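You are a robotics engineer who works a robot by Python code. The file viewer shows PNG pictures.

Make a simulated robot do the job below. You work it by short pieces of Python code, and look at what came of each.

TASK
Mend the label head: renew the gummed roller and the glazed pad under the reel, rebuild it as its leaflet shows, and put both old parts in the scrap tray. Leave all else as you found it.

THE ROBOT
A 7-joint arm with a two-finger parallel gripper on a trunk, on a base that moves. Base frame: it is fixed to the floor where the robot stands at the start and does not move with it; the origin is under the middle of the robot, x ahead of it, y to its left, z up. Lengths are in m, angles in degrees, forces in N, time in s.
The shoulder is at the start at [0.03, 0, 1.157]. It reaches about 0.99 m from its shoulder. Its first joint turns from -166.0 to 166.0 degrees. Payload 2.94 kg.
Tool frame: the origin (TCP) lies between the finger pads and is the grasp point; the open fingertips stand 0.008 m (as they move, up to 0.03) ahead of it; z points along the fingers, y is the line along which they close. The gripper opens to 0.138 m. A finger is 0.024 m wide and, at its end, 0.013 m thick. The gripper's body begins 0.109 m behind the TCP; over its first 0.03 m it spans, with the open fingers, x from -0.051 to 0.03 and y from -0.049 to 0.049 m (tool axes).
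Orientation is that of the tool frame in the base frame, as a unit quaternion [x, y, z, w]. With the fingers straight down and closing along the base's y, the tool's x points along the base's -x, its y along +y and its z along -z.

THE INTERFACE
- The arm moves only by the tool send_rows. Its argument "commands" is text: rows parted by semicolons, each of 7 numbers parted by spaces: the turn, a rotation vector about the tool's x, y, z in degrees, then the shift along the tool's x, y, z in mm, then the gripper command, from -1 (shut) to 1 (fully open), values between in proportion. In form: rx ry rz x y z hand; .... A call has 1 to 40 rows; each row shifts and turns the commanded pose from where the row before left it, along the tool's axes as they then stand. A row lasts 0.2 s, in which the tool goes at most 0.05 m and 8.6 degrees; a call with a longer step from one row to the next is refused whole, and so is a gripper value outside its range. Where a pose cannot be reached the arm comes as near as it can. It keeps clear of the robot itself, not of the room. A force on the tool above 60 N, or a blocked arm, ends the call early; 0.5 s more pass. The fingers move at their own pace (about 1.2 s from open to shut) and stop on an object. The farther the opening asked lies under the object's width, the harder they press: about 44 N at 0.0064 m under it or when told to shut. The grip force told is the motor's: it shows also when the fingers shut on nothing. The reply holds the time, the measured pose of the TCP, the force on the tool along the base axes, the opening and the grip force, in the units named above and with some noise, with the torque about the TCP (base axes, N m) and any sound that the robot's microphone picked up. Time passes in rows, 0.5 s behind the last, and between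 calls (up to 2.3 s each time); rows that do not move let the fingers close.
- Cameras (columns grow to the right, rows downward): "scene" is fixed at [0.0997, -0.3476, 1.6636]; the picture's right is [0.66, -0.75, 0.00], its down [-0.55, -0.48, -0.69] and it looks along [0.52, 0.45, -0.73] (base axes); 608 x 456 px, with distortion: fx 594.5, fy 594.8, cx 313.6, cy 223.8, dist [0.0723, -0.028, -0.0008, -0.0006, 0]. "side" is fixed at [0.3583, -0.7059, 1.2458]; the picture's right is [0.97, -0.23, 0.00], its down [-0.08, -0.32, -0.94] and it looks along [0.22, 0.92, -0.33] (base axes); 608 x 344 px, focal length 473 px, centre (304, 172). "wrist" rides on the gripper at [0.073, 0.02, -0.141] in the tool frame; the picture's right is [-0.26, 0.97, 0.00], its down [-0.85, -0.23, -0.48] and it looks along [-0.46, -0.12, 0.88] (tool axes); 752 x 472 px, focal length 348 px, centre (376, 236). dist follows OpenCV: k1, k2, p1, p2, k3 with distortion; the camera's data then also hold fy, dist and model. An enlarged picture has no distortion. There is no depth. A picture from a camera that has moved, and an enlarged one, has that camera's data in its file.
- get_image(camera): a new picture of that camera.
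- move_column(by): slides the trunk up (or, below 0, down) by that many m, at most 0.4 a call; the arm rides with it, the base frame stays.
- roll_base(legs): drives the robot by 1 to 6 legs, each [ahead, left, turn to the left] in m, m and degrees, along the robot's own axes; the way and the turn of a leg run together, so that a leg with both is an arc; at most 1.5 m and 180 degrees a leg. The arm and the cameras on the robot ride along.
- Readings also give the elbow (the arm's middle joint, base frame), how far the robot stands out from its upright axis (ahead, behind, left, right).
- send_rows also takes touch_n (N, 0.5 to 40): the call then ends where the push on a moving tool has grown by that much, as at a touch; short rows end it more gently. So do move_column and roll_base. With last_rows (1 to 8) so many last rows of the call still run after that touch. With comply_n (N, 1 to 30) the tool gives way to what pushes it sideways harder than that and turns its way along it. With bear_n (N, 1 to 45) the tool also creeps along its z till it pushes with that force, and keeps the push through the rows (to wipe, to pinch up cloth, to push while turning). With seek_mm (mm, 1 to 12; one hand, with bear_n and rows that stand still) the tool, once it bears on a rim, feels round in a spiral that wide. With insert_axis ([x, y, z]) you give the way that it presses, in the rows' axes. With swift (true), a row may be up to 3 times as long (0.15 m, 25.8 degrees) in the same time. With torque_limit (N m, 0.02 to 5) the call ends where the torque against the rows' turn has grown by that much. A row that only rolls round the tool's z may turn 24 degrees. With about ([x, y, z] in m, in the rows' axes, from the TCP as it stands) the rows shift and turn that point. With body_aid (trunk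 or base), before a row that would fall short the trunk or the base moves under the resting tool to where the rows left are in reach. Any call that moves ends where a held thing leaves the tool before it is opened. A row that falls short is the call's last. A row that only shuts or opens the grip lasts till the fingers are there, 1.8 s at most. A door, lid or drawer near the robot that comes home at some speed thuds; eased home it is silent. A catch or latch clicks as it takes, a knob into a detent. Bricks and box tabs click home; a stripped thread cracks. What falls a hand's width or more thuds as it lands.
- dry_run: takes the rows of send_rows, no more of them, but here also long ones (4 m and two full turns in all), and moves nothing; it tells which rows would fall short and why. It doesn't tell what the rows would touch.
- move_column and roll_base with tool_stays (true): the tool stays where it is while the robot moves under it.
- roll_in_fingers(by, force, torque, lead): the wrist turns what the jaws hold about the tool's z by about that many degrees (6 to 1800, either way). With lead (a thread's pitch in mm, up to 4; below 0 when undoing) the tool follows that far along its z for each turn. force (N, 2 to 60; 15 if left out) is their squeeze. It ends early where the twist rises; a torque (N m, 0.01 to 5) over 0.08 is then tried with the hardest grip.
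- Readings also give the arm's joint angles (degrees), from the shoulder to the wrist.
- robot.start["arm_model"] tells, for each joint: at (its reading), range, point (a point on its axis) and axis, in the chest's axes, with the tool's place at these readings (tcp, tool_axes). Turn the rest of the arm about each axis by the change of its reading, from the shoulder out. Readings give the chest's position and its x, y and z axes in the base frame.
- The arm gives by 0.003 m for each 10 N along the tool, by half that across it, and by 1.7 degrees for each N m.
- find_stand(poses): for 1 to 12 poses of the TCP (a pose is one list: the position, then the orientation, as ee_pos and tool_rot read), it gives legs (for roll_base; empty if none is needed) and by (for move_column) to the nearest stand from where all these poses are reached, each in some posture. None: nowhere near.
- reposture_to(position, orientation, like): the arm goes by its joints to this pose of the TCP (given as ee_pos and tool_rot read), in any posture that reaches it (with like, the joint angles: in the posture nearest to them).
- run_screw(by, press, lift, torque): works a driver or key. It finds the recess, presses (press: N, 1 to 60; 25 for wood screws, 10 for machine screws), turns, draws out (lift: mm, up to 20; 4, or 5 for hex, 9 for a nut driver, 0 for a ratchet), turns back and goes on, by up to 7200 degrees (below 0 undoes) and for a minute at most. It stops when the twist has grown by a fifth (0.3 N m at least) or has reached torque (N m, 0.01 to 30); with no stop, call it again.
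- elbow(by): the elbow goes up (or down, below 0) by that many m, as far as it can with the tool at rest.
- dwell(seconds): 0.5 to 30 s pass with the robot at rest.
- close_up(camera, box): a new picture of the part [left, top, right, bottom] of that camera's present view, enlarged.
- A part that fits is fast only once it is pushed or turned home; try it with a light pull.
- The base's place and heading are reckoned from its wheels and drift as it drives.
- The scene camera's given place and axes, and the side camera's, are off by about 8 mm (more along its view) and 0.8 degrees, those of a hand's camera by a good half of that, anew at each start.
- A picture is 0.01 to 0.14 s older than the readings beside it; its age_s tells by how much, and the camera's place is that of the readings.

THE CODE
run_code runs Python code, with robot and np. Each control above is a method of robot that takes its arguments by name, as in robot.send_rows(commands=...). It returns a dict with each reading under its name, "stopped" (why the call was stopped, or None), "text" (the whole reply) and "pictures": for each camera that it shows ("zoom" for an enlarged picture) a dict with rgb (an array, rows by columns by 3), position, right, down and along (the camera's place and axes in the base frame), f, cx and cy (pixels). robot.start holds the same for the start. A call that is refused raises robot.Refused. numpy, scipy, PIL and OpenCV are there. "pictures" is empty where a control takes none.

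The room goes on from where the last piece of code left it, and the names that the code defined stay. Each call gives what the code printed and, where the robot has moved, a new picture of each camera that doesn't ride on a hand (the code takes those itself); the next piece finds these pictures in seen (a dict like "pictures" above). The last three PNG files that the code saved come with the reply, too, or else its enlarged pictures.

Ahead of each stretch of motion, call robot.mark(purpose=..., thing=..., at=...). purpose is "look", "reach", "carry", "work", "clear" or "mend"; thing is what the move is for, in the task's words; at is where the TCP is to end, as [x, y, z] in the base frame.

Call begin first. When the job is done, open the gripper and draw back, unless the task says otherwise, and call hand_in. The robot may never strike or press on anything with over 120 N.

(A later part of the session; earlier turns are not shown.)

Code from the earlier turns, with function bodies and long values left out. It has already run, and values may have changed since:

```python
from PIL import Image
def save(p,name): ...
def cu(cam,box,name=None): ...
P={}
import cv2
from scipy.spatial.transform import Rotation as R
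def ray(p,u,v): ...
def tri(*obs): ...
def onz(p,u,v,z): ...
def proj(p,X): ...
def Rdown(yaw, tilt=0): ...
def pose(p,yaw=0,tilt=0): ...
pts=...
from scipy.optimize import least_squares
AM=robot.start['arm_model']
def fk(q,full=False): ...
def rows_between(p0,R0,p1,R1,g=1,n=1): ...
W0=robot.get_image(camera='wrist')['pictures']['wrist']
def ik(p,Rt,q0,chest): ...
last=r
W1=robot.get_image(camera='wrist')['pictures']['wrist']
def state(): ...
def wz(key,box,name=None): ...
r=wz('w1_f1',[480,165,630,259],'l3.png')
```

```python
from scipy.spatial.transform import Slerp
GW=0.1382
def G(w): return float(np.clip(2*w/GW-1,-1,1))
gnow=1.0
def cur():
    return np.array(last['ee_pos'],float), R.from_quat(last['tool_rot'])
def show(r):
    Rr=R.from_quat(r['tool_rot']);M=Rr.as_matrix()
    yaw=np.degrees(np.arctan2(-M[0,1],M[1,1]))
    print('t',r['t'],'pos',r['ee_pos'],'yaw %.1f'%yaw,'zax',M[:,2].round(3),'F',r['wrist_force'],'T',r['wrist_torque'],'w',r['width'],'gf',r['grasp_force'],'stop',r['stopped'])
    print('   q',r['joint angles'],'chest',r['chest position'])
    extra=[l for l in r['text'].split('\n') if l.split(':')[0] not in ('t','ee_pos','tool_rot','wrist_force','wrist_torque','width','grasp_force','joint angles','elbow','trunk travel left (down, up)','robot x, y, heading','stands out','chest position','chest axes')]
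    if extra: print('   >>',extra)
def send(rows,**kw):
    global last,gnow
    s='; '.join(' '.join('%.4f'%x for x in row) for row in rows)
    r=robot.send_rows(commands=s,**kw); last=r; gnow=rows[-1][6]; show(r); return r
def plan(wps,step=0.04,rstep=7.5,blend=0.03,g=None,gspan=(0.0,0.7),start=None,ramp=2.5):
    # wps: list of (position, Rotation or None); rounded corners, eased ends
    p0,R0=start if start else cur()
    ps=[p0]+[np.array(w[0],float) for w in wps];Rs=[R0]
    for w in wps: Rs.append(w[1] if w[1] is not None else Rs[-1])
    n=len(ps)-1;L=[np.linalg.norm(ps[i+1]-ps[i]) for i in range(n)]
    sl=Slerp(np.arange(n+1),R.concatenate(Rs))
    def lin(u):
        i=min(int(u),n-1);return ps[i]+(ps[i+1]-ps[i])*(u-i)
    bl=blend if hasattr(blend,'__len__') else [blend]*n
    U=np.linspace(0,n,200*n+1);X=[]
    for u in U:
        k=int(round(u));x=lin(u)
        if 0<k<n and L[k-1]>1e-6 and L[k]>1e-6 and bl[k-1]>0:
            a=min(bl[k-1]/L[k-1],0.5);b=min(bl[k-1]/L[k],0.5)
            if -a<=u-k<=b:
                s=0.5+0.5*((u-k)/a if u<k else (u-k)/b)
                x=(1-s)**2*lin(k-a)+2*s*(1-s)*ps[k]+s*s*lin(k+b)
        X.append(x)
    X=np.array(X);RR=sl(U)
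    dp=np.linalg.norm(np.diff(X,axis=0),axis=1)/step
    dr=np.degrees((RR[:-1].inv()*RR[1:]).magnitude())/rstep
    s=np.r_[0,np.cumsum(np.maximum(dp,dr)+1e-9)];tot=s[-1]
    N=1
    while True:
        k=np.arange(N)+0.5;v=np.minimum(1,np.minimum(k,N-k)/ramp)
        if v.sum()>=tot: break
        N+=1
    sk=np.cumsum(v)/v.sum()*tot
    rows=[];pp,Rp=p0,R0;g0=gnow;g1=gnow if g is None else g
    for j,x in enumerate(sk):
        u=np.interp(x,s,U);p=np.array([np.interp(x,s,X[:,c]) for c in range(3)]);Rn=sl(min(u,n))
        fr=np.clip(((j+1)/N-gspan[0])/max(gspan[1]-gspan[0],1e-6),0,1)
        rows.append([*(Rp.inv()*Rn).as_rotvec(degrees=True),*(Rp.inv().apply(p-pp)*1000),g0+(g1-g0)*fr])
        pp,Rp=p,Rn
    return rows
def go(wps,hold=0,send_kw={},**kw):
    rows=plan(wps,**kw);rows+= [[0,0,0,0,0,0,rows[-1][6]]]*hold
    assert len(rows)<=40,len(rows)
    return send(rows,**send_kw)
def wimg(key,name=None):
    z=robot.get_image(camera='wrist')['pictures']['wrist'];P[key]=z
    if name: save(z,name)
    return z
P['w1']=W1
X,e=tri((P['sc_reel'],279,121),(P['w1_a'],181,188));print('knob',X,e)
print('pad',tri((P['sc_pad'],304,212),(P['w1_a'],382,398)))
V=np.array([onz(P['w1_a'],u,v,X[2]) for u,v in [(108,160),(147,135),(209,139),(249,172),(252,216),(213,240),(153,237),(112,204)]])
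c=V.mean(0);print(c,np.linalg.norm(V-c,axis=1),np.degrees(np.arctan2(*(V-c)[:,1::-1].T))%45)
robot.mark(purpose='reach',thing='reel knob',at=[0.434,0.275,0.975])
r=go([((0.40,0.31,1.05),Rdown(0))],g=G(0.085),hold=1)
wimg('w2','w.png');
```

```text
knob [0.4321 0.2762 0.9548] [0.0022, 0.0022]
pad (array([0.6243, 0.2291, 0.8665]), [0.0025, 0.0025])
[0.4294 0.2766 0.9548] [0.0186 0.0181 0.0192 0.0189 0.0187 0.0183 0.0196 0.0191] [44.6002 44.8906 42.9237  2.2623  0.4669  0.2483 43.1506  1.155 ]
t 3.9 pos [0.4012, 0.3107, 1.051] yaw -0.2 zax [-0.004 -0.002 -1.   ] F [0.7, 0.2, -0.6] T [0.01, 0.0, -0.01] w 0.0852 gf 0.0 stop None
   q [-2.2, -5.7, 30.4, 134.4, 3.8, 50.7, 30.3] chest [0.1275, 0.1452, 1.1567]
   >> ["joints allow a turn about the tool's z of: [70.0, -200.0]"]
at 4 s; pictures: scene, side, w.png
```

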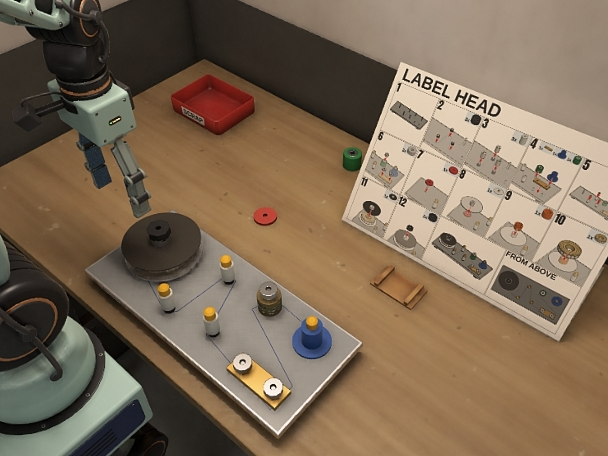

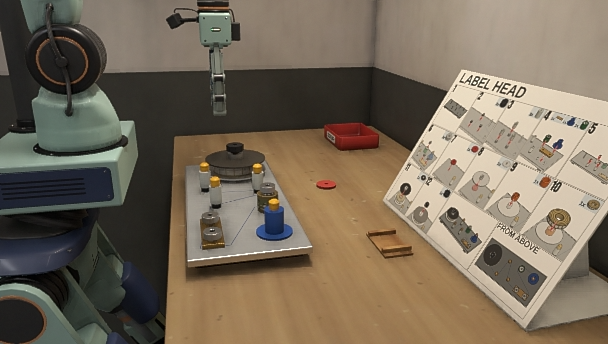

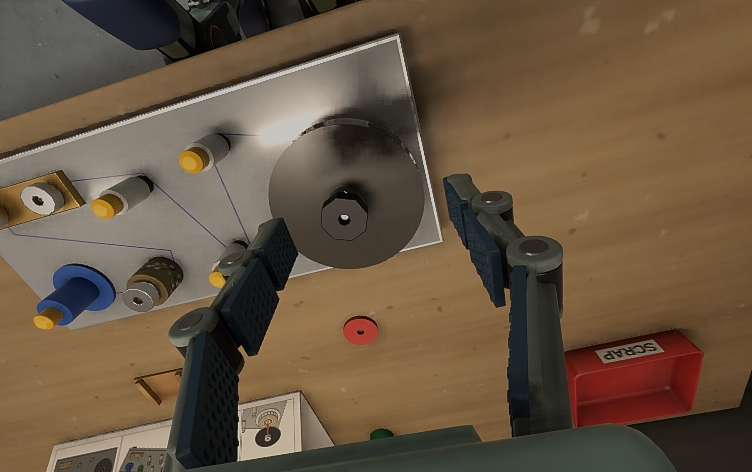

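```python
r=wz('w2_a',[255,105,515,275],'l1.png')
r=wz('w2_b',[20,225,240,345],'l2.png')
r=wz('w2_c',[300,300,450,394],'l3.png')
P['sd_g2']=cu('side',[170,70,270,127])
P['sc_g2']=cu('scene',[60,135,180,225])
```

```text
at 4 s; pictures: l1.png, l2.png, l3.png
```

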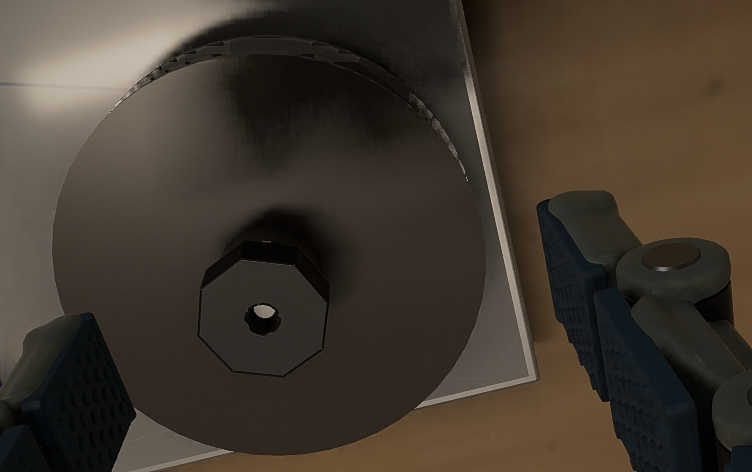

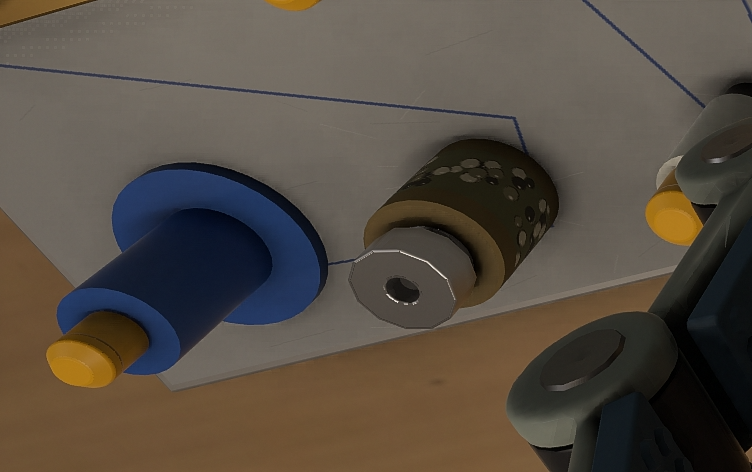

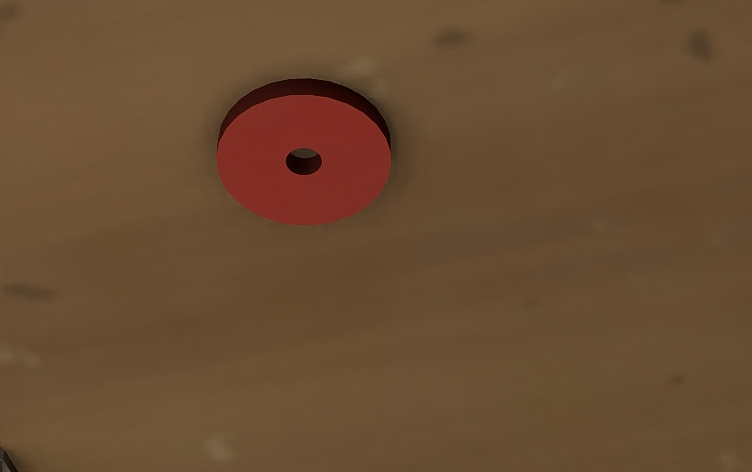

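```python
save(P['sd_g2'],'l1.png');save(P['sc_g2'],'l2.png')
r=wz('w2_t',[540,315,730,434],'l3.png')
```

```text
at 4 s; pictures: l1.png, l2.png, l3.png
```

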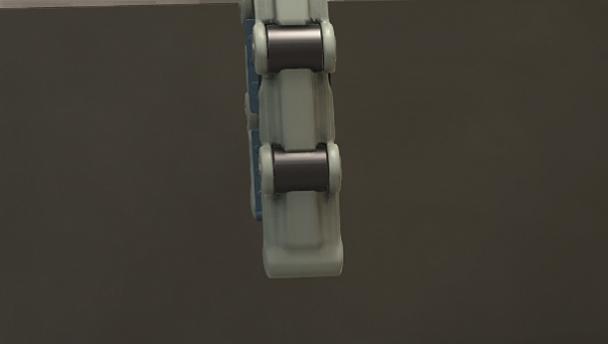

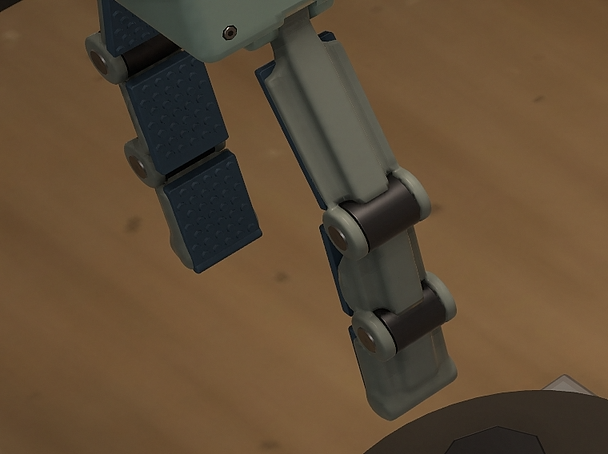

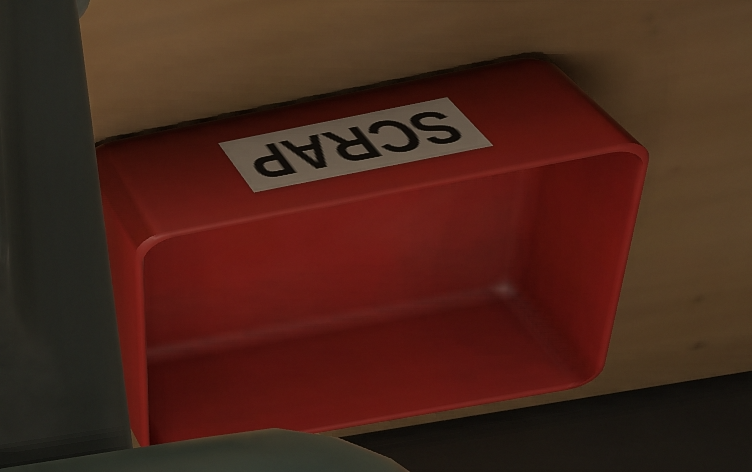

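```python
def camT(p):
    M=np.array([p['right'],p['down'],p['along']],float).T
    return np.array(p['position'],float),R.from_matrix(M).as_matrix()
# nominal mount from readings
c1,M1=camT(P['w2']);p1,R1=cur()
print('mount',R1.inv().apply(c1-p1),R1.inv().as_matrix()@M1)
ax=np.array([-0.46,-0.12,0.88])
# exact mount: average over the pictures so far
mts=[];mrs=[]
for pic,pos,q in [(robot.start['pictures'].get('wrist',W0),robot.start['ee_pos'],robot.start['tool_rot']),(W1,[0.3017,0.4493,1.048],[0.006,1.0,-0.008,-0.011]),(P['w2'],last['ee_pos'],last['tool_rot'])]:
    c,M=camT(pic);Rq=R.from_quat(q);mts.append(Rq.inv().apply(c-np.array(pos)));mrs.append(Rq.inv()*R.from_matrix(M))
print(np.array(mts));MT=np.mean(mts,0);MR=R.concatenate(mrs).mean().as_matrix();print(MR)
def toolT(p):
    c,M=camT(p);Rt=M@MR.T;return c-Rt@MT,Rt
CAL={'w':np.zeros(6),'sc':np.zeros(6),'sd':np.zeros(6)}
def kind(key): return 'sc' if key.startswith('sc') else 'sd' if key.startswith('sd') else 'w'
def fix(key,cal=None):
    cal=cal or CAL;p=dict(P[key]);d=cal[kind(key)];c,M=camT(p)
    M2=M@R.from_rotvec(d[3:]).as_matrix()
    p['position']=c+M@d[:3];p['right'],p['down'],p['along']=M2.T;return p
OBS=[ # name,key,u,v,sigma(px)
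('knob','sc_reel',279,121,1.5),('knob','sd_reel',273,57,1.5),('knob','w1_a',181,188,1.5),('knob','w2_a',263,319,1.5),
('nut','sc_roll',264,142,1.5),('nut','sd_roll',290,77,1.5),('nut','w2_b',402,290,1.5),
('blue','sc_roll',527,332,2),('blue','sd_roll',329,167,2),('blue','w2_b',80,367,3),
('pad','sc_pad',304,212,1.5),('pad','sd_pad',306,172.5,1.5),('pad','w1_a',382,398,1.5),('pad','w2_c',304,161,1.5),
('c_fl','sc_reel',357,24,3),('c_fl','sd_reel',462,154,3),('c_fl','w1_a',586,165,3),('c_fl','w2_a',536,381,3),
('lab1','sc_tray',119,260,2),('lab1','w2_t',493,146,2),('lab2','sc_tray',241,328,2),('lab2','w2_t',254,192,2),
('lab3','sc_tray',247,369,2),('lab3','w2_t',219,143,2),('lab4','sc_tray',126,301,2),('lab4','w2_t',447,97,2),
('line1','sc_roll',165,267,2),('line1','sd_roll',212,210,2),('line1','w2_b',514,118,2),
]
FOBS=[ # key, pose key, tool point (x,y), tip id, u, v, sigma
('w1_f1','w1',(0.012,0.0691),'open',139,60,6),('w1_f1','w1',(-0.012,0.0691),'open',157,296,6),
('w1_f2','w1',(0.012,-0.0691),'open',323,49,6),('w1_f2','w1',(-0.012,-0.0691),'open',429,243,6),
('w2_a','w2',(0.012,0.0426),'85',537,203,3),('w2_a','w2',(-0.012,0.0426),'85',557,321,3),
('w2_a','w2',(0.012,-0.0426),'85',92,312,3),('w2_a','w2',(-0.012,-0.0426),'85',137,416,3),
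('sc_g2','w2',(0.012,0.0426),'85',195,274,3),('sc_g2','w2',(-0.012,0.0426),'85',263,236,3),
('sd_g2','w2',(0,-0.0556),'85',304,277,3)]
def BA(verbose=True):
    global CAL,PT,TIP
    names=sorted({o[0] for o in OBS});tips=sorted({o[3] for o in FOBS})
    X0=[tri(*[(fix(o[1]),o[2],o[3]) for o in OBS if o[0]==n])[0] for n in names]
    wk=sorted({o[1].split('_')[0] for o in OBS if kind(o[1])=='w'})
    def unpack(x):
        cal={'w':x[:6],'sc':x[6:12],'sd':x[12:18]};i=18
        X=dict(zip(names,x[i:i+3*len(names)].reshape(-1,3)));i+=3*len(names)
        tp=dict(zip(tips,x[i:i+len(tips)]));i+=len(tips)
        return cal,X,tp,dict(zip(wk,x[i:].reshape(-1,6)))
    def f(x):
        cal,X,tp,nz=unpack(x);res=[];cache={}
        def cam(k):
            if k not in cache:
                c=dict(cal)
                if kind(k)=='w' and k.split('_')[0] in nz: c['w']=cal['w']+nz[k.split('_')[0]]
                cache[k]=fix(k,c)
            return cache[k]
        for n,k,u,v,s in OBS: res+=list((proj(cam(k),X[n])-[u,v])/s)
        for k,pk,xy,t,u,v,s in FOBS:
            tt,Rt=toolT(P[k] if kind(k)=='w' else P[pk]);res+=list((proj(fix(k,cal),tt+Rt@np.array([*xy,tp[t]]))-[u,v])/s)
        res+=list(cal['w']/np.array([.003]*3+[.005]*3))+list(cal['sc']/np.array([.006,.006,.01]+[.01]*3))+list(cal['sd']/np.array([.006,.006,.01]+[.01]*3))
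        res+=[(tp['open']-0.008)/0.001]
        for k in wk: res+=list(nz[k]/np.array([.0003]*3+[.001]*3))
        return np.array(res)
    x0=np.r_[CAL['w'],CAL['sc'],CAL['sd'],np.ravel(X0),[0.02]*len(tips),np.zeros(6*len(wk))]
    s=least_squares(f,x0,x_scale=0.001,loss='soft_l1',f_scale=2)
    CAL,PT,TIP,nz=unpack(s.x)
    cov=np.linalg.inv(s.jac.T@s.jac);sd=np.sqrt(np.diag(cov))
    if verbose:
        for k in CAL: print(k,CAL[k][:3]*1000,np.degrees(CAL[k][3:]))
        for i,n in enumerate(names): print(n,PT[n],'+-',(sd[18+3*i:21+3*i]*1000).round(1))
        print(TIP);print(s.fun[:2*len(OBS)].round(1));print(s.fun[2*len(OBS):2*len(OBS)+2*len(FOBS)].round(1))
BA()
```

```text
mount [ 0.0719  0.0191 -0.1416] [[-0.2587 -0.8484 -0.4618]
 [ 0.9659 -0.2287 -0.1211]
 [-0.0029 -0.4774  0.8787]]
[[ 0.0728  0.0199 -0.1418]
 [ 0.073   0.0188 -0.1415]
 [ 0.0719  0.0191 -0.1416]]
[[-0.2608 -0.8484 -0.4606]
 [ 0.9654 -0.2299 -0.123 ]
 [-0.0015 -0.4768  0.879 ]]
w [ 4.2654 -5.2061 -2.2481] [-0.2237  0.2655 -0.5693]
sc [-1.3522 -3.995  -2.0188] [-0.1382 -0.2125 -0.2875]
sd [-1.9225  4.5032 -0.879 ] [-0.4661 -0.3823 -0.3811]
blue [ 0.4659 -0.0208  0.9471] +- [1.2 1.8 1.8]
c_fl [0.5088 0.3573 0.888 ] +- [1.2 1.  1.9]
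knob [0.4309 0.2831 0.9539] +- [0.6 0.6 1.4]
lab1 [0.7271 0.5916 0.8885] +- [3.8 3.4 3.8]
lab2 [0.7297 0.522  0.8884] +- [3.3 2.5 3.3]
lab3 [0.7293 0.5219 0.8689] +- [3.3 2.5 3.5]
lab4 [0.7264 0.5912 0.869 ] +- [3.8 3.5 4. ]
line1 [0.4476 0.0888 0.8899] +- [1.1 1.3 1.8]
nut [0.4693 0.0704 0.9382] +- [1.  1.3 1.7]
pad [0.6253 0.2372 0.865 ] +- [1.6 1.1 2.2]
{'85': np.float64(0.025511749162821177), 'open': np.float64(0.007896069504233005)}
[-0.6  0.5 -0.2  0.6  0.6  1.2 -0.4 -0.1  0.2  0.1 -0.3 -0.2  0.2  0.
 -0.2 -0.4 -0.1  0.6 -0.3  0.3  0.  -0.1  0.1 -0.2  0.4  0.1 -0.3 -0.3
  0.2 -0.2 -0.2  0.3 -0.2  0.2  0.4 -0.2  0.   0.   0.   0.  -0.  -0.2
 -0.1 -0.1 -0.  -0.1 -0.  -0.   0.   0.3  0.1  0.2  0.2  0.2  0.5 -0.6
 -0.  -0.6]
[ 0.2  0.4  0.3 -0.1  0.1 -0.2 -0.3 -0.6 -0.4  0.3 -0.4 -0.4  0.3 -0.4
  0.1 -0.5  0.8 -0.2 -0.3 -0.7  0.2 -0.8]
at 4 s; pictures: none, as the robot has not moved
```

```python
w=fix('w2_a');zk=PT['knob'][2]
V=np.array([onz(w,u,v,zk) for u,v in [(201,289),(240,259),(295,264),(328,302),(323,348),(283,376),(231,372),(198,336)]])
c=V.mean(0);print(c,np.linalg.norm(V-c,axis=1),np.degrees(np.arctan2(*(V-c)[:,1::-1].T))%45)
robot.mark(purpose='reach',thing='reel knob',at=[0.431,0.283,0.974])
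r=go([((0.431,0.283,1.02),Rdown(-22)),((0.431,0.283,0.995),None)],g=G(0.056),hold=1,blend=0.02,step=0.03)
wimg('w3');wz('w3_a',[235,140,495,303],'l1.png')
P['sd_g3']=cu('side',[185,115,285,172],'l2.png')
```

```text
[0.4315 0.2831 0.9539] [0.0185 0.0185 0.0188 0.0188 0.0187 0.0185 0.0191 0.0187] [1.123  1.6224 0.5192 1.5327 2.103  1.2146 0.2883 1.3169]
t 5.7 pos [0.4297, 0.2835, 0.9931] yaw -21.6 zax [ 0.005  0.005 -1.   ] F [-1.0, 1.6, -0.7] T [-0.01, -0.03, -0.01] w 0.0557 gf 0.0 stop None
   q [0.9, 4.0, 28.3, 137.1, -2.9, 39.1, 51.4] chest [0.1275, 0.1451, 1.1567]
   >> ["joints allow a turn about the tool's z of: [120.0, -290.0]"]
at 6 s; pictures: scene, side, l1.png, l2.png
```

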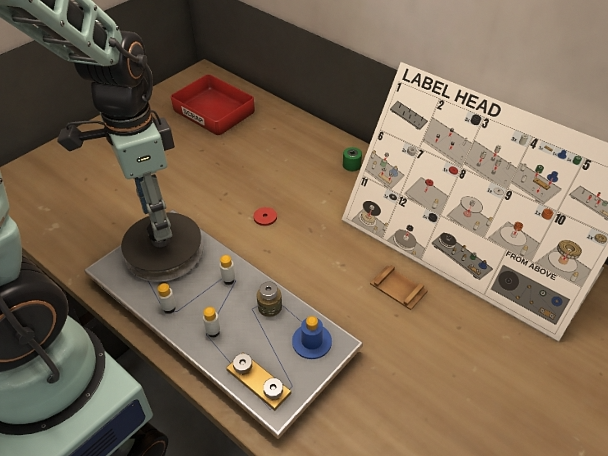

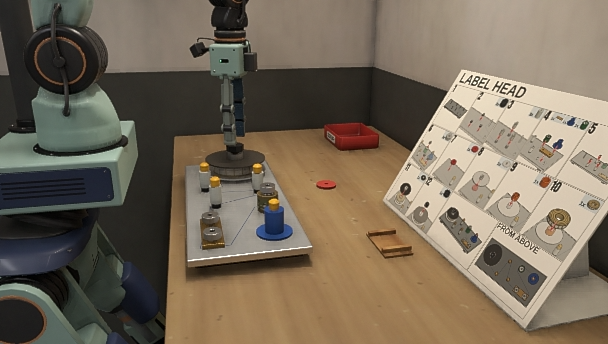

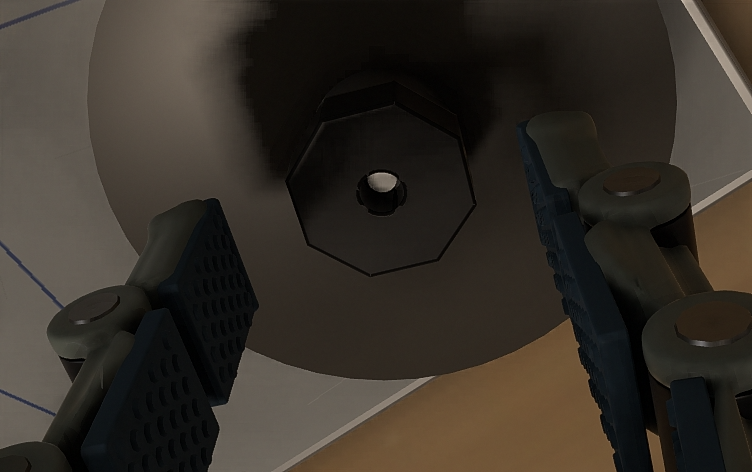

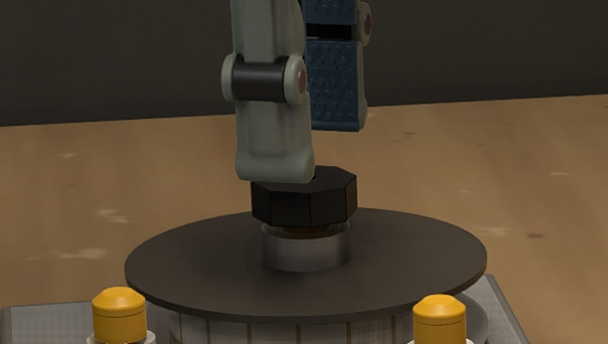

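```python
for i in range(4):
    z=robot.get_image(camera='wrist');print(z['pictures']['wrist']['position'],z['pictures']['wrist']['along'],[k for k in z.keys()] if i==0 else '')
print(P['w3']['position'],P['w3_a']['position'],toolT(P['w3']))
for i in range(3):
    r=robot.dwell(seconds=0.5);last=r;show(r)
```

```text
[0.3702 0.3288 1.1347] [ 0.3837 -0.2806 -0.8798] ['stopped', 'text', 'taken', 'pictures']
[0.3702 0.3288 1.1347] [ 0.3837 -0.2806 -0.8798] 
[0.3702 0.3288 1.1347] [ 0.3837 -0.2806 -0.8798] 
[0.3702 0.3288 1.1347] [ 0.3837 -0.2806 -0.8798] 
[0.3702 0.3288 1.1347] [0.3702 0.3288 1.1347] (array([0.4307, 0.2847, 0.993 ]), array([[-0.9291,  0.3698,  0.0014],
       [ 0.3698,  0.9291,  0.0047],
       [ 0.0004,  0.0049, -1.    ]]))
t 6.2 pos [0.4296, 0.2836, 0.9933] yaw -21.6 zax [ 0.005  0.005 -1.   ] F [-0.4, -1.2, -0.3] T [-0.02, 0.01, -0.04] w 0.0557 gf 0.1 stop None
   q [0.9, 4.0, 28.3, 137.1, -2.9, 39.1, 51.3] chest [0.1276, 0.1452, 1.1567]
   >> ['mean force: [0.22, 0.14, 0.04]']
t 6.7 pos [0.4296, 0.2836, 0.9933] yaw -21.6 zax [ 0.005  0.005 -1.   ] F [0.7, -0.2, 0.1] T [0.03, 0.0, 0.01] w 0.0557 gf 0.0 stop None
   q [0.9, 4.0, 28.3, 137.1, -2.9, 39.1, 51.3] chest [0.1276, 0.1452, 1.1567]
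   >> ['mean force: [0.24, 0.45, 0.28]']
t 7.2 pos [0.4296, 0.2836, 0.9933] yaw -21.6 zax [ 0.005  0.005 -1.   ] F [0.7, 0.5, 0.0] T [-0.02, -0.01, -0.01] w 0.0557 gf 0.0 stop None
   q [0.9, 4.0, 28.3, 137.1, -2.9, 39.1, 51.3] chest [0.1276, 0.1452, 1.1567]
   >> ['mean force: [-0.41, -0.51, -0.03]']
at 7 s; pictures: scene, side
```

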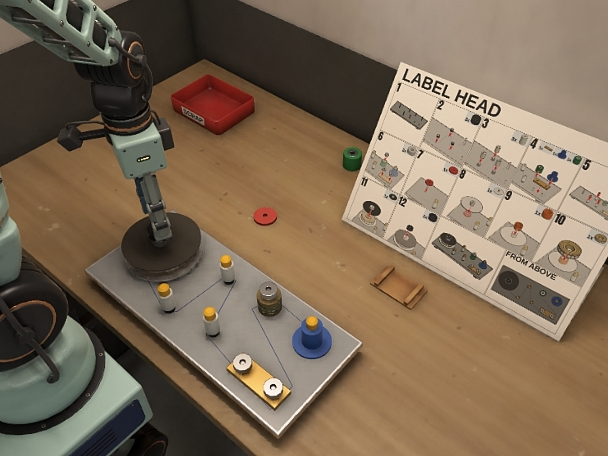

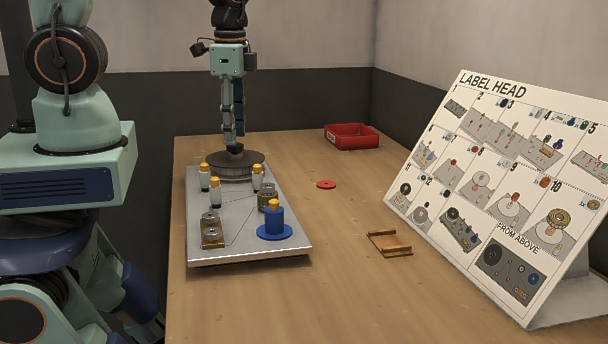

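```python
for k in ['w1','w2','w3']:
    t,M=toolT(P[k]);print(k,t,M[:,2],np.degrees(np.arctan2(-M[0,1],M[1,1])))
print('cmd steps',np.array([0.40,0.31,1.05])-[0.3017,0.4493,1.048],np.array([0.431,0.283,0.995])-[0.4012,0.3107,1.051])
print('cam steps',toolT(P['w2'])[0]-toolT(P['w1'])[0],toolT(P['w3'])[0]-toolT(P['w2'])[0])
for q,ch in [([-17.1,4.2,48.3,126.5,-2.9,52.1,68.0],[0.1271,0.1447,1.1567]),([-2.2,-5.7,30.4,134.4,3.8,50.7,30.3],[0.1275,0.1452,1.1567]),(last['joint angles'],last['chest position'])]:
    t,M=fk(q);print(t+ch,M[:,2])
OBS+=[('knob','w3_a',381.5,192,2)]
FOBS+=[('w3_a','w3',(0.012,0.02785),'56',517,124,3),('w3_a','w3',(0.012,-0.02785),'56',218,197,3),('w3_a','w3',(-0.012,-0.02785),'56',259,308,3),
 ('sd_g3','w3',(-0.012,0.02785),'56',360,132,2),('sd_g3','w3',(0,-0.0408),'56',274,182,3)]
BA()
w=fix('w3_a');zk=PT['knob'][2]
V=np.array([onz(w,u,v,zk) for u,v in [(321,122),(394,104),(460,139),(476,205),(438,260),(371,276),(308,245),(286,182)]])
c=V.mean(0);print(c,np.linalg.norm(V-c,axis=1),np.degrees(np.arctan2(*(V-c)[:,1::-1].T))%45)
```

```text
w1 [0.301  0.4487 1.0477] [-0.0238 -0.0161 -0.9996] -0.7629637742000043
w2 [0.402  0.3109 1.051 ] [-0.0029 -0.0009 -1.    ] -0.10919031913336447
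w3 [0.4307 0.2847 0.993 ] [ 0.0014  0.0047 -1.    ] -21.705326040445716
cmd steps [ 0.0983 -0.1393  0.002 ] [ 0.0298 -0.0277 -0.056 ]
cam steps [ 0.101  -0.1378  0.0032] [ 0.0287 -0.0261 -0.058 ]
[0.3025 0.4496 1.0472] [-0.0233 -0.0155 -0.9996]
[0.4013 0.3106 1.05  ] [-0.0023 -0.0003 -1.    ]
[0.4311 0.2829 0.993 ] [ 0.0043  0.0035 -1.    ]
w [ 3.6668 -4.4837 -2.1754] [-0.031   0.4321 -0.5427]
sc [-0.6509 -2.9971  3.4377] [-0.1033 -0.4024 -0.1245]
sd [-1.5876  5.552   2.3336] [-0.3819 -0.5092 -0.2652]
blue [ 0.4651 -0.0182  0.9464] +- [1.1 1.5 1.7]
c_fl [0.5074 0.3583 0.8887] +- [1.  0.9 1.7]
knob [0.43   0.2844 0.9543] +- [0.5 0.5 1.3]
lab1 [0.7254 0.5925 0.889 ] +- [3.6 3.2 3.6]
lab2 [0.7278 0.5228 0.8887] +- [3.  2.3 3.1]
lab3 [0.7274 0.5228 0.8692] +- [3.1 2.3 3.3]
lab4 [0.7247 0.5922 0.8694] +- [3.6 3.2 3.8]
line1 [0.4466 0.091  0.8899] +- [0.9 1.1 1.7]
nut [0.4684 0.0725 0.938 ] +- [0.8 1.1 1.5]
pad [0.6235 0.239  0.865 ] +- [1.3 1.  1.9]
{'56': np.float64(0.028483732883866658), '85': np.float64(0.025194995229599216), 'open': np.float64(0.007809657647195855)}
[-1.3  0.6  0.4  0.7  0.7  1.1  0.5 -0.8  0.2  0.1 -0.2 -0.2  0.1 -0.1
 -0.2 -0.6 -0.1  0.7 -0.4  0.2  0.   0.   0.1 -0.1  0.2  0.2 -0.2 -0.2
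  0.1 -0.   0.   0.2 -0.3  0.3  0.4 -0.3 -0.  -0.1 -0.  -0.  -0.  -0.2
 -0.1 -0.1 -0.  -0.1 -0.  -0.   0.   0.3  0.1  0.1  0.2  0.3  0.6 -0.8
  0.  -0.7 -1.   1.2]
[ 0.3  0.1  0.4 -0.3  0.  -0.2 -0.4 -0.5 -0.2  0.2 -0.2 -0.4  0.2 -0.3
  0.  -0.2  1.4 -0.2  0.4 -0.7  1.3 -0.6 -0.6  0.3  0.   0.1  0.2 -0.5
 -0.9 -0.3 -1.4  0.3]
[0.43   0.2853 0.9543] [0.0185 0.0183 0.0187 0.0186 0.0184 0.0184 0.0186 0.0187] [1.337  1.0329 0.6776 1.1227 1.2095 1.2966 0.6454 1.1686]
at 7 s; pictures: none, as the robot has not moved
```

```python
def zat(key,u,v,c,rad):
    # height where the ray meets the near side of an upright cylinder about c
    o,d=ray(fix(key),u,v);a=d[:2]@d[:2];m=o[:2]-np.array(c[:2]);b=m@d[:2];disc=b*b-a*(m@m-rad*rad)
    t=(-b-np.sqrt(max(disc,0)))/a;return o[2]+t*d[2]
def radius(key,u1,u2,v,c):
    p=fix(key);return (u2-u1)/2/p['f']*((np.array(c)-p['position'])@p['along'])*np.cos(np.arctan(((u1+u2)/2-p['cx'])/p['f']))
K=PT['knob']
print('r cover',radius('sd_reel',95,457,140,K),'boss',radius('sd_reel',231,320,125,K),'roll',radius('sd_reel',140,412,210,K))
for n,v,rad in [('knob top',72,.018),('knob bot',106,.018),('boss top',118,.015),('boss bot',150,.015),('cover top',192,.0625),('cover bot',199,.0625),('roll bot',247,.047),('flange top',267,.0625),('flange bot',275,.0625)]:
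    print(n,round(zat('sd_reel',277,v,K,rad),4))
N=PT['nut']
print('nut r',radius('sd_roll',244,337,95,N),'roller r',radius('sd_roll',227,355,135,N))
for n,v,rad in [('nut top',94,.013),('nut bot',128,.013),('roller top',152,.018),('roller bot',251,.018)]:
    print(n,round(zat('sd_roll',290,v,N,rad),4))
Pd=PT['pad'];print('pad r',radius('sd_pad',246,366,173,Pd),zat('sd_pad',306,194,Pd,.02),zat('sd_pad',306,209,Pd,.02))
def bright(key,name,box=None,gain=2.2,sc=2):
    im=np.asarray(P[key]['rgb']).astype(float)
    if box: im=im[box[1]:box[3],box[0]:box[2]]
    im=(255*np.clip(im/255*gain,0,1)**0.8).astype(np.uint8)
    Image.fromarray(im).resize((im.shape[1]*sc,im.shape[0]*sc),Image.BICUBIC).save(name)
bright('sd_reel','l1.png',[80,30,480,300],sc=2)
bright('sd_roll','l2.png',[200,50,400,260],sc=3,gain=1.6)
```

```text
r cover 0.0640590651244325 boss 0.01574893522803204 roll 0.04813277821504319
knob top 0.9543
knob bot 0.9418
boss top 0.9364
boss bot 0.9245
cover top 0.9248
cover bot 0.9223
roll bot 0.8993
flange top 0.8976
flange bot 0.8947
nut r 0.013635857820721277 roller r 0.018767882819661942
nut top 0.9376
nut bot 0.927
roller top 0.9215
roller bot 0.8901
pad r 0.02203767715977528 0.8643171538927442 0.8584932072776839
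at 7 s; pictures: l1.png, l2.png
```

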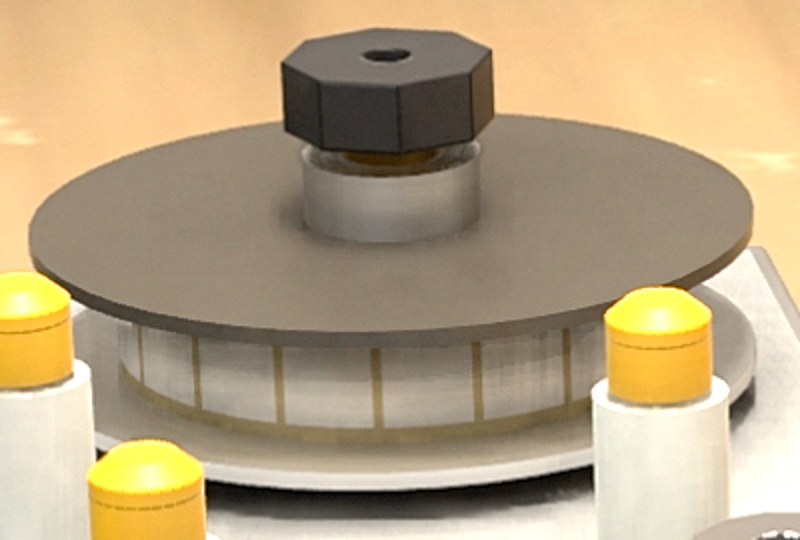

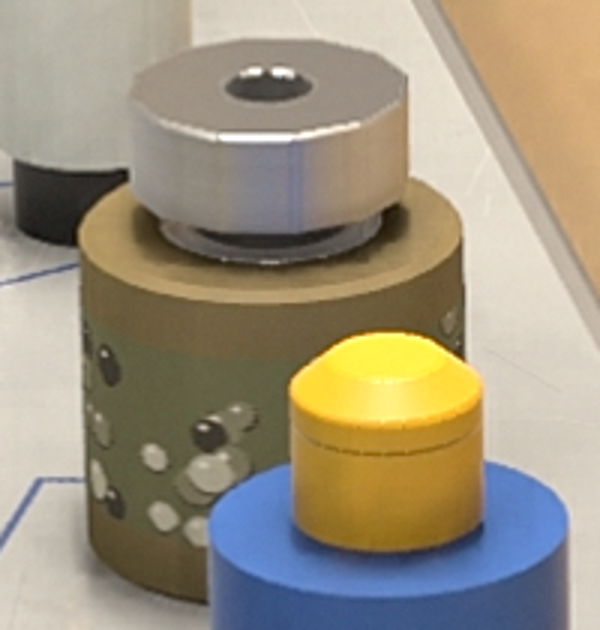

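```python
def rel(dp,drot=None):
    p,Rc=cur();return (p+np.array(dp), Rc if drot is None else R.from_rotvec(drot)*Rc)
def grip(w,n=3,**kw):
    g=-1 if w is None else G(w)
    return send([[0,0,0,0,0,0,g]]*n,**kw)
p,Rc=cur()
# level the tool: z axis leans by (0.0036,0.0044)
Rn=R.from_rotvec([-0.0044,0.0036,0])*Rc;print(Rn.as_matrix()[:,2])
r=go([(p+[-0.0005,0.0004,-0.021],Rn)],step=0.012,g=G(0.046))
r=grip(0.032)
wz('w4_a',[235,140,495,303],'l1.png');P['sd_g4']=cu('side',[185,115,285,172],'l2.png')
```

```text
[ 0.0015  0.0007 -1.    ]
t 8.6 pos [0.4291, 0.2841, 0.9728] yaw -21.7 zax [-0.002 -0.002 -1.   ] F [0.5, -0.8, -0.7] T [0.01, -0.02, -0.02] w 0.0458 gf 0.1 stop None
   q [-0.4, 7.8, 27.9, 137.8, -6.3, 35.7, 55.0] chest [0.1276, 0.1452, 1.1567]
   >> ["joints allow a turn about the tool's z of: [120.0, -280.0]"]
t 9.7 pos [0.4289, 0.2837, 0.9727] yaw -21.7 zax [-0.002 -0.002 -1.   ] F [-2.1, -1.8, 0.9] T [0.03, -0.03, 0.01] w 0.0377 gf 25.9 stop None
   q [-0.4, 7.8, 27.8, 137.8, -6.3, 35.8, 55.0] chest [0.1274, 0.145, 1.1567]
   >> ['mean force: [-1.05, -1.29, 0.21]', "joints allow a turn about the tool's z of: [120.0, -280.0]"]
at 10 s; pictures: scene, side, l1.png, l2.png
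```

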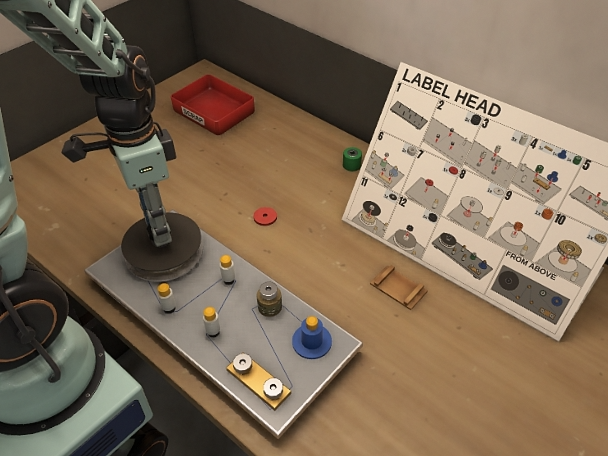

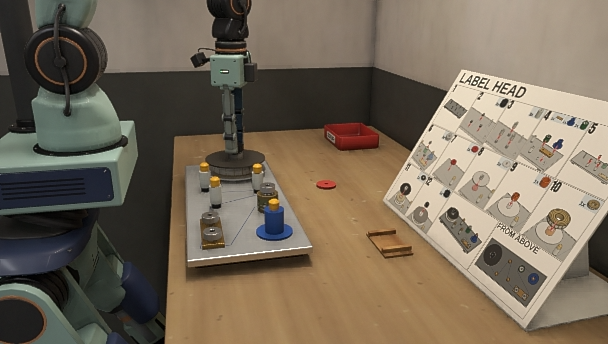

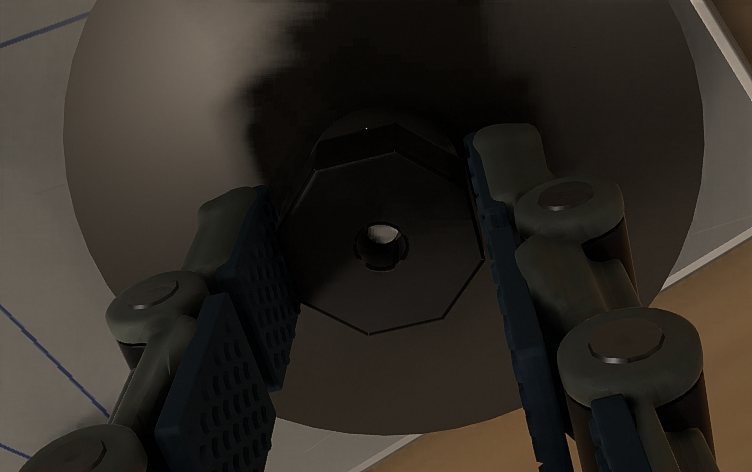

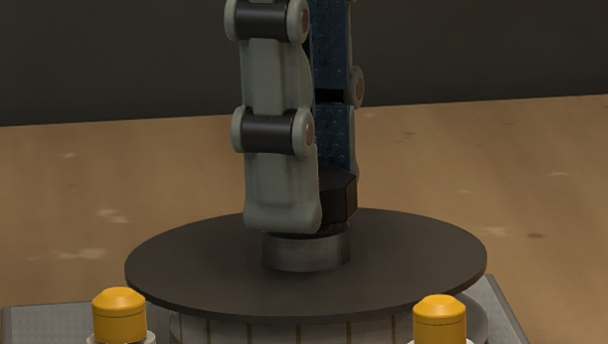

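```python
robot.mark(purpose='work',thing='reel knob',at=[0.430,0.284,0.98])
r=robot.roll_in_fingers(by=-360,force=25,torque=1.0,lead=-1.5);last=r;show(r)
wz('w5_a',[235,140,495,303],'l1.png');P['sd_g5']=cu('side',[185,115,285,172],'l2.png')
```

```text
t 31.8 pos [0.4303, 0.2832, 0.9725] yaw 158.2 zax [ 0.004 -0.001 -1.   ] F [0.1, 0.5, -0.3] T [-0.02, -0.01, -0.02] w 0.0553 gf 0.0 stop None
   q [27.8, 11.7, 58.2, 138.1, -16.9, 36.7, -114.4] chest [0.1276, 0.1452, 1.1566]
   >> ['mean force: [0.07, 0.07, -0.01]', 'fingers rolled: -360.0', 'strokes: 3']
at 32 s; pictures: scene, side, l1.png, l2.png
```

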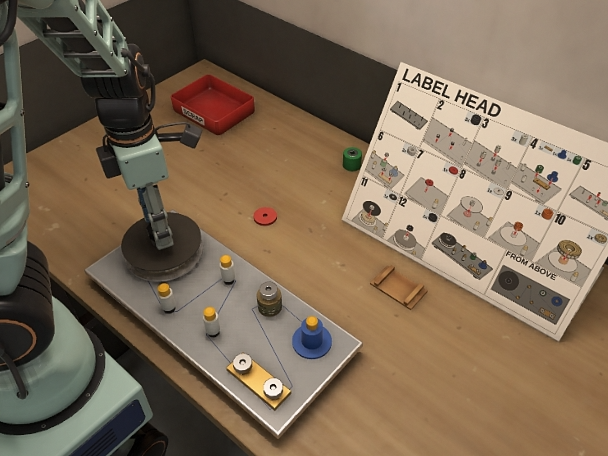

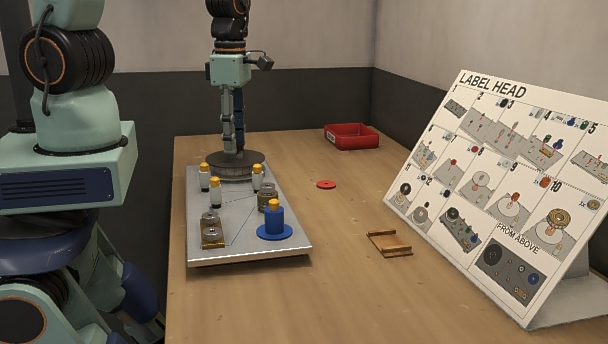

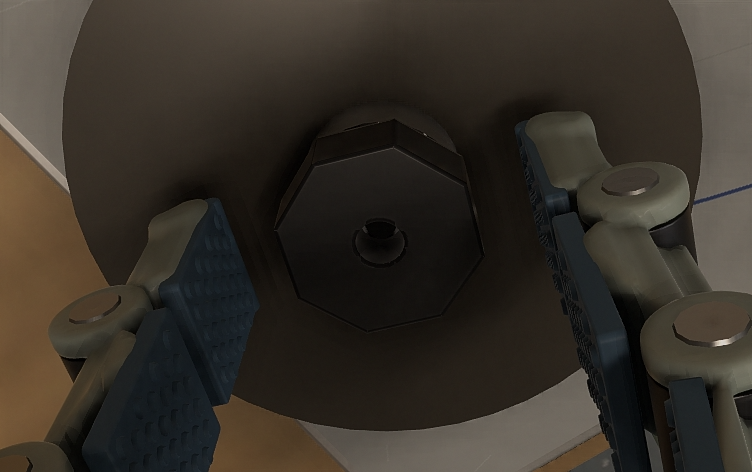

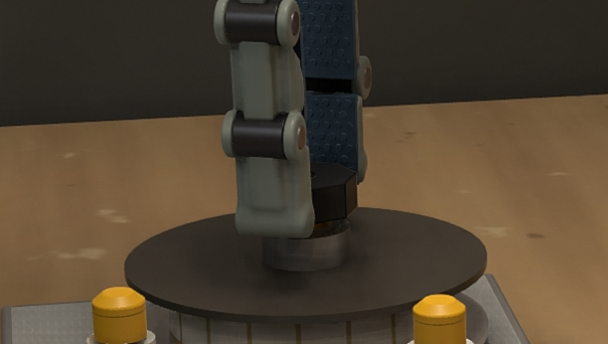

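```python
from scipy.ndimage import map_coordinates, gaussian_filter
def projN(p,X):
    d=np.asarray(X)-p['position'];z=d@p['along']
    return np.stack([p['cx']+p['f']*(d@p['right'])/z,p['cy']+p['f']*(d@p['down'])/z],-1)
def circfit(p,c,rad,arcs=((0,360),),win=0.002,name=None,fixr=False,sig=1.0,it=2,gain=1.5,thr=0.0004):
    # fit a level circle at height c[2] to the strongest edges
    im=np.asarray(p['rgb']).astype(float);im=np.stack([gaussian_filter(im[...,k],sig) for k in range(3)],-1)
    H,W=im.shape[:2];c=np.array(c,float)
    A=np.radians(np.concatenate([np.arange(a,b,3) for a,b in arcs]))
    for _ in range(it):
        E=[];UV=[]
        rr=rad+np.linspace(-win,win,81)
        for a in A:
            X=c+np.outer(rr,[np.cos(a),np.sin(a),0]);uv=projN(p,X)
            if uv.min()<2 or uv[:,0].max()>W-3 or uv[:,1].max()>H-3: continue
            pr=np.stack([map_coordinates(im[...,k],[uv[:,1],uv[:,0]],order=1) for k in range(3)],-1)
            g=np.linalg.norm(np.gradient(pr,axis=0),axis=1);g=gaussian_filter(g,1.5);j=np.argmax(g)
            if 2<j<78: E.append(X[j,:2]);UV.append(uv[j])
        E=np.array(E);UV=np.array(UV)
        f=lambda x:np.linalg.norm(E-x[:2],axis=1)-(rad if fixr else x[2])
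        s=least_squares(f,[c[0],c[1],rad],loss='cauchy',f_scale=thr/2,x_scale=0.001)
        c[:2]=s.x[:2];rad=rad if fixr else s.x[2];win*=0.6
    ok=np.abs(s.fun)<thr
    if name:
        o=np.clip(np.asarray(p['rgb']).astype(float)*gain,0,255).astype(np.uint8).copy()
        for (u,v),k in zip(UV,ok): cv2.circle(o,(int(round(u)),int(round(v))),1,(0,255,0) if k else (255,0,0),-1)
        u,v=projN(p,c);cv2.drawMarker(o,(int(u),int(v)),(255,255,0),cv2.MARKER_CROSS,10,1)
        Image.fromarray(o).save(name)
    return c,rad,int(ok.sum()),len(ok)
def intool(key,X):
    t,M=toolT(P[key]);return M.T@(np.array(X)-t)
for k in ['w3_a','w4_a','w5_a']:
    c,rad,n,m=circfit(fix(k),[0.430,0.2845,0.9248],0.064,name='l%s.png'%k[1],win=0.003)
    print(k,c,rad,n,m,'tool',intool(k,c)*1000,toolT(P[k])[0])
a=np.asarray(P['sd_g3']['rgb']).astype(float).mean(2)[150:240,335:352].mean(1);b=np.asarray(P['sd_g5']['rgb']).astype(float).mean(2)[150:240,335:352].mean(1)
print(a.round(0)[45:85]);print(b.round(0)[45:85])
```

```text
w3_a [0.4293 0.2855 0.9248] 0.0641928651233961 57 70 tool [ 1.513  -0.1255 68.1618] [0.4307 0.2847 0.993 ]
w4_a [0.4293 0.2851 0.9248] 0.06446908141806273 58 75 tool [-0.2287 -0.0334 48.2746] [0.4294 0.2854 0.9731]
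w5_a [0.4316 0.2839 0.9248] 0.06407273669988736 62 73 tool [ 1.0583  0.0318 47.7977] [0.4303 0.2842 0.9726]
[22. 22. 21. 21. 21. 22. 22. 21. 21. 22. 21. 21. 21. 21. 21. 21. 21. 21.
 20. 20. 21. 22. 23. 24. 24. 22. 23. 28. 34. 34. 33. 33. 31. 29. 28. 27.
 28. 32. 34. 37.]
[22. 22. 21. 21. 20. 20. 20. 20. 20. 20. 21. 20. 20. 20. 20. 20. 20. 21.
 23. 23. 24. 25. 21. 19. 23. 27. 29. 28. 28. 27. 26. 26. 25. 27. 29. 30.
 31. 34. 39. 44.]
at 32 s; pictures: l3.png, l4.png, l5.png
```

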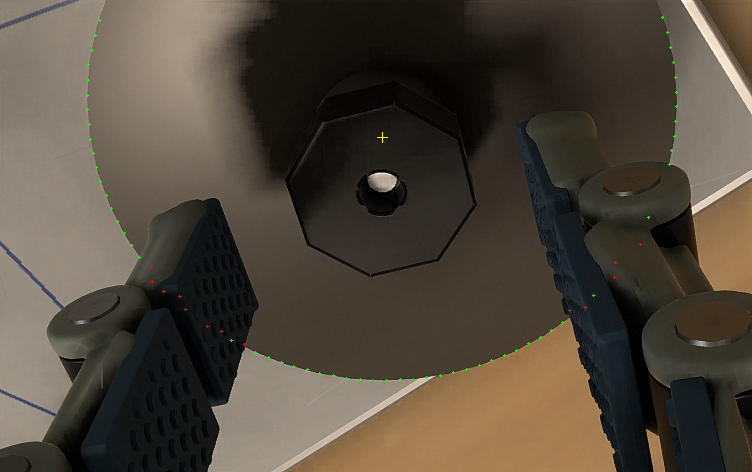

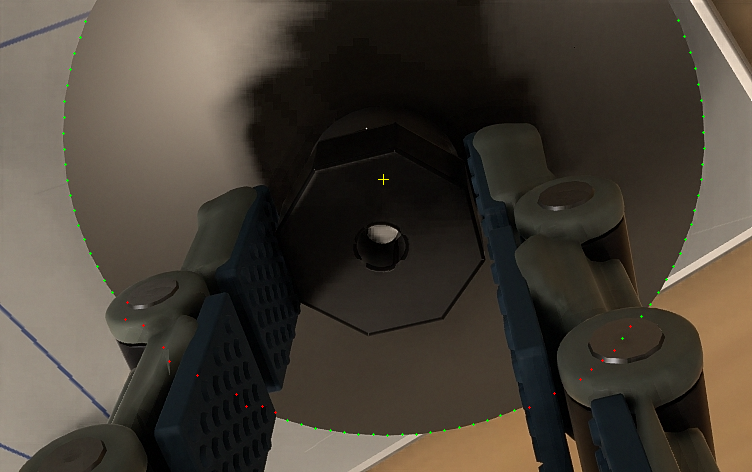

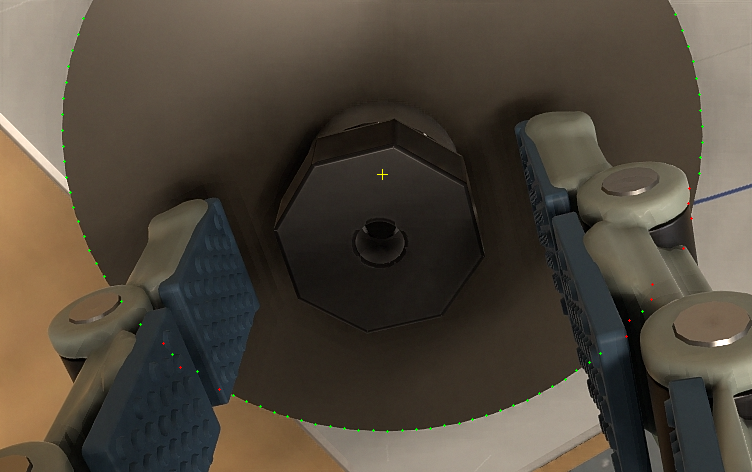

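```python
for k in ['w3_a','w4_a','w5_a']:
    c,rad,n,m=circfit(fix(k),[0.430,0.2845,0.9248],0.064,win=0.003)
    OBS.append(('cover',k,*proj(fix(k),c),1.5))
for k in ['sc_reel','sd_reel','w2_a']:
    c,rad,n,m=circfit(fix(k),[0.430,0.2845,0.9248],0.064,win=0.003,arcs=((-20,200),) if k!='w2_a' else ((-100,100),),fixr=False);print(k,c,rad,n,m)
OBS+=[('knob','w4_a',382,246.5,2)]
r=robot.roll_in_fingers(by=-1800,force=20,torque=1.0,lead=-1.5);last=r;show(r)
wz('w6_a',[235,140,495,303],'l1.png');P['sd_g6']=cu('side',[185,115,285,172],'l2.png')
```

```text
sc_reel [0.4301 0.2843 0.9248] 0.06422735571061669 71 74
sd_reel [0.429  0.2837 0.9248] 0.06492597958701456 34 71
w2_a [0.4307 0.2834 0.9248] 0.06462430666567155 54 64
t 101.7 pos [0.4311, 0.2844, 0.9784] yaw -120.8 zax [-0.001  0.002 -1.   ] F [-0.7, -0.2, -1.7] T [-0.01, 0.0, 0.02] w 0.0553 gf 0.0 stop None
   q [46.0, 27.8, 82.7, 137.8, -40.0, 45.9, -173.1] chest [0.128, 0.1435, 1.1573]
   >> ['mean force: [0.0, -0.09, 0.07]', 'fingers rolled: -980.0', 'strokes: 6']
at 102 s; pictures: scene, side, l1.png, l2.png
```

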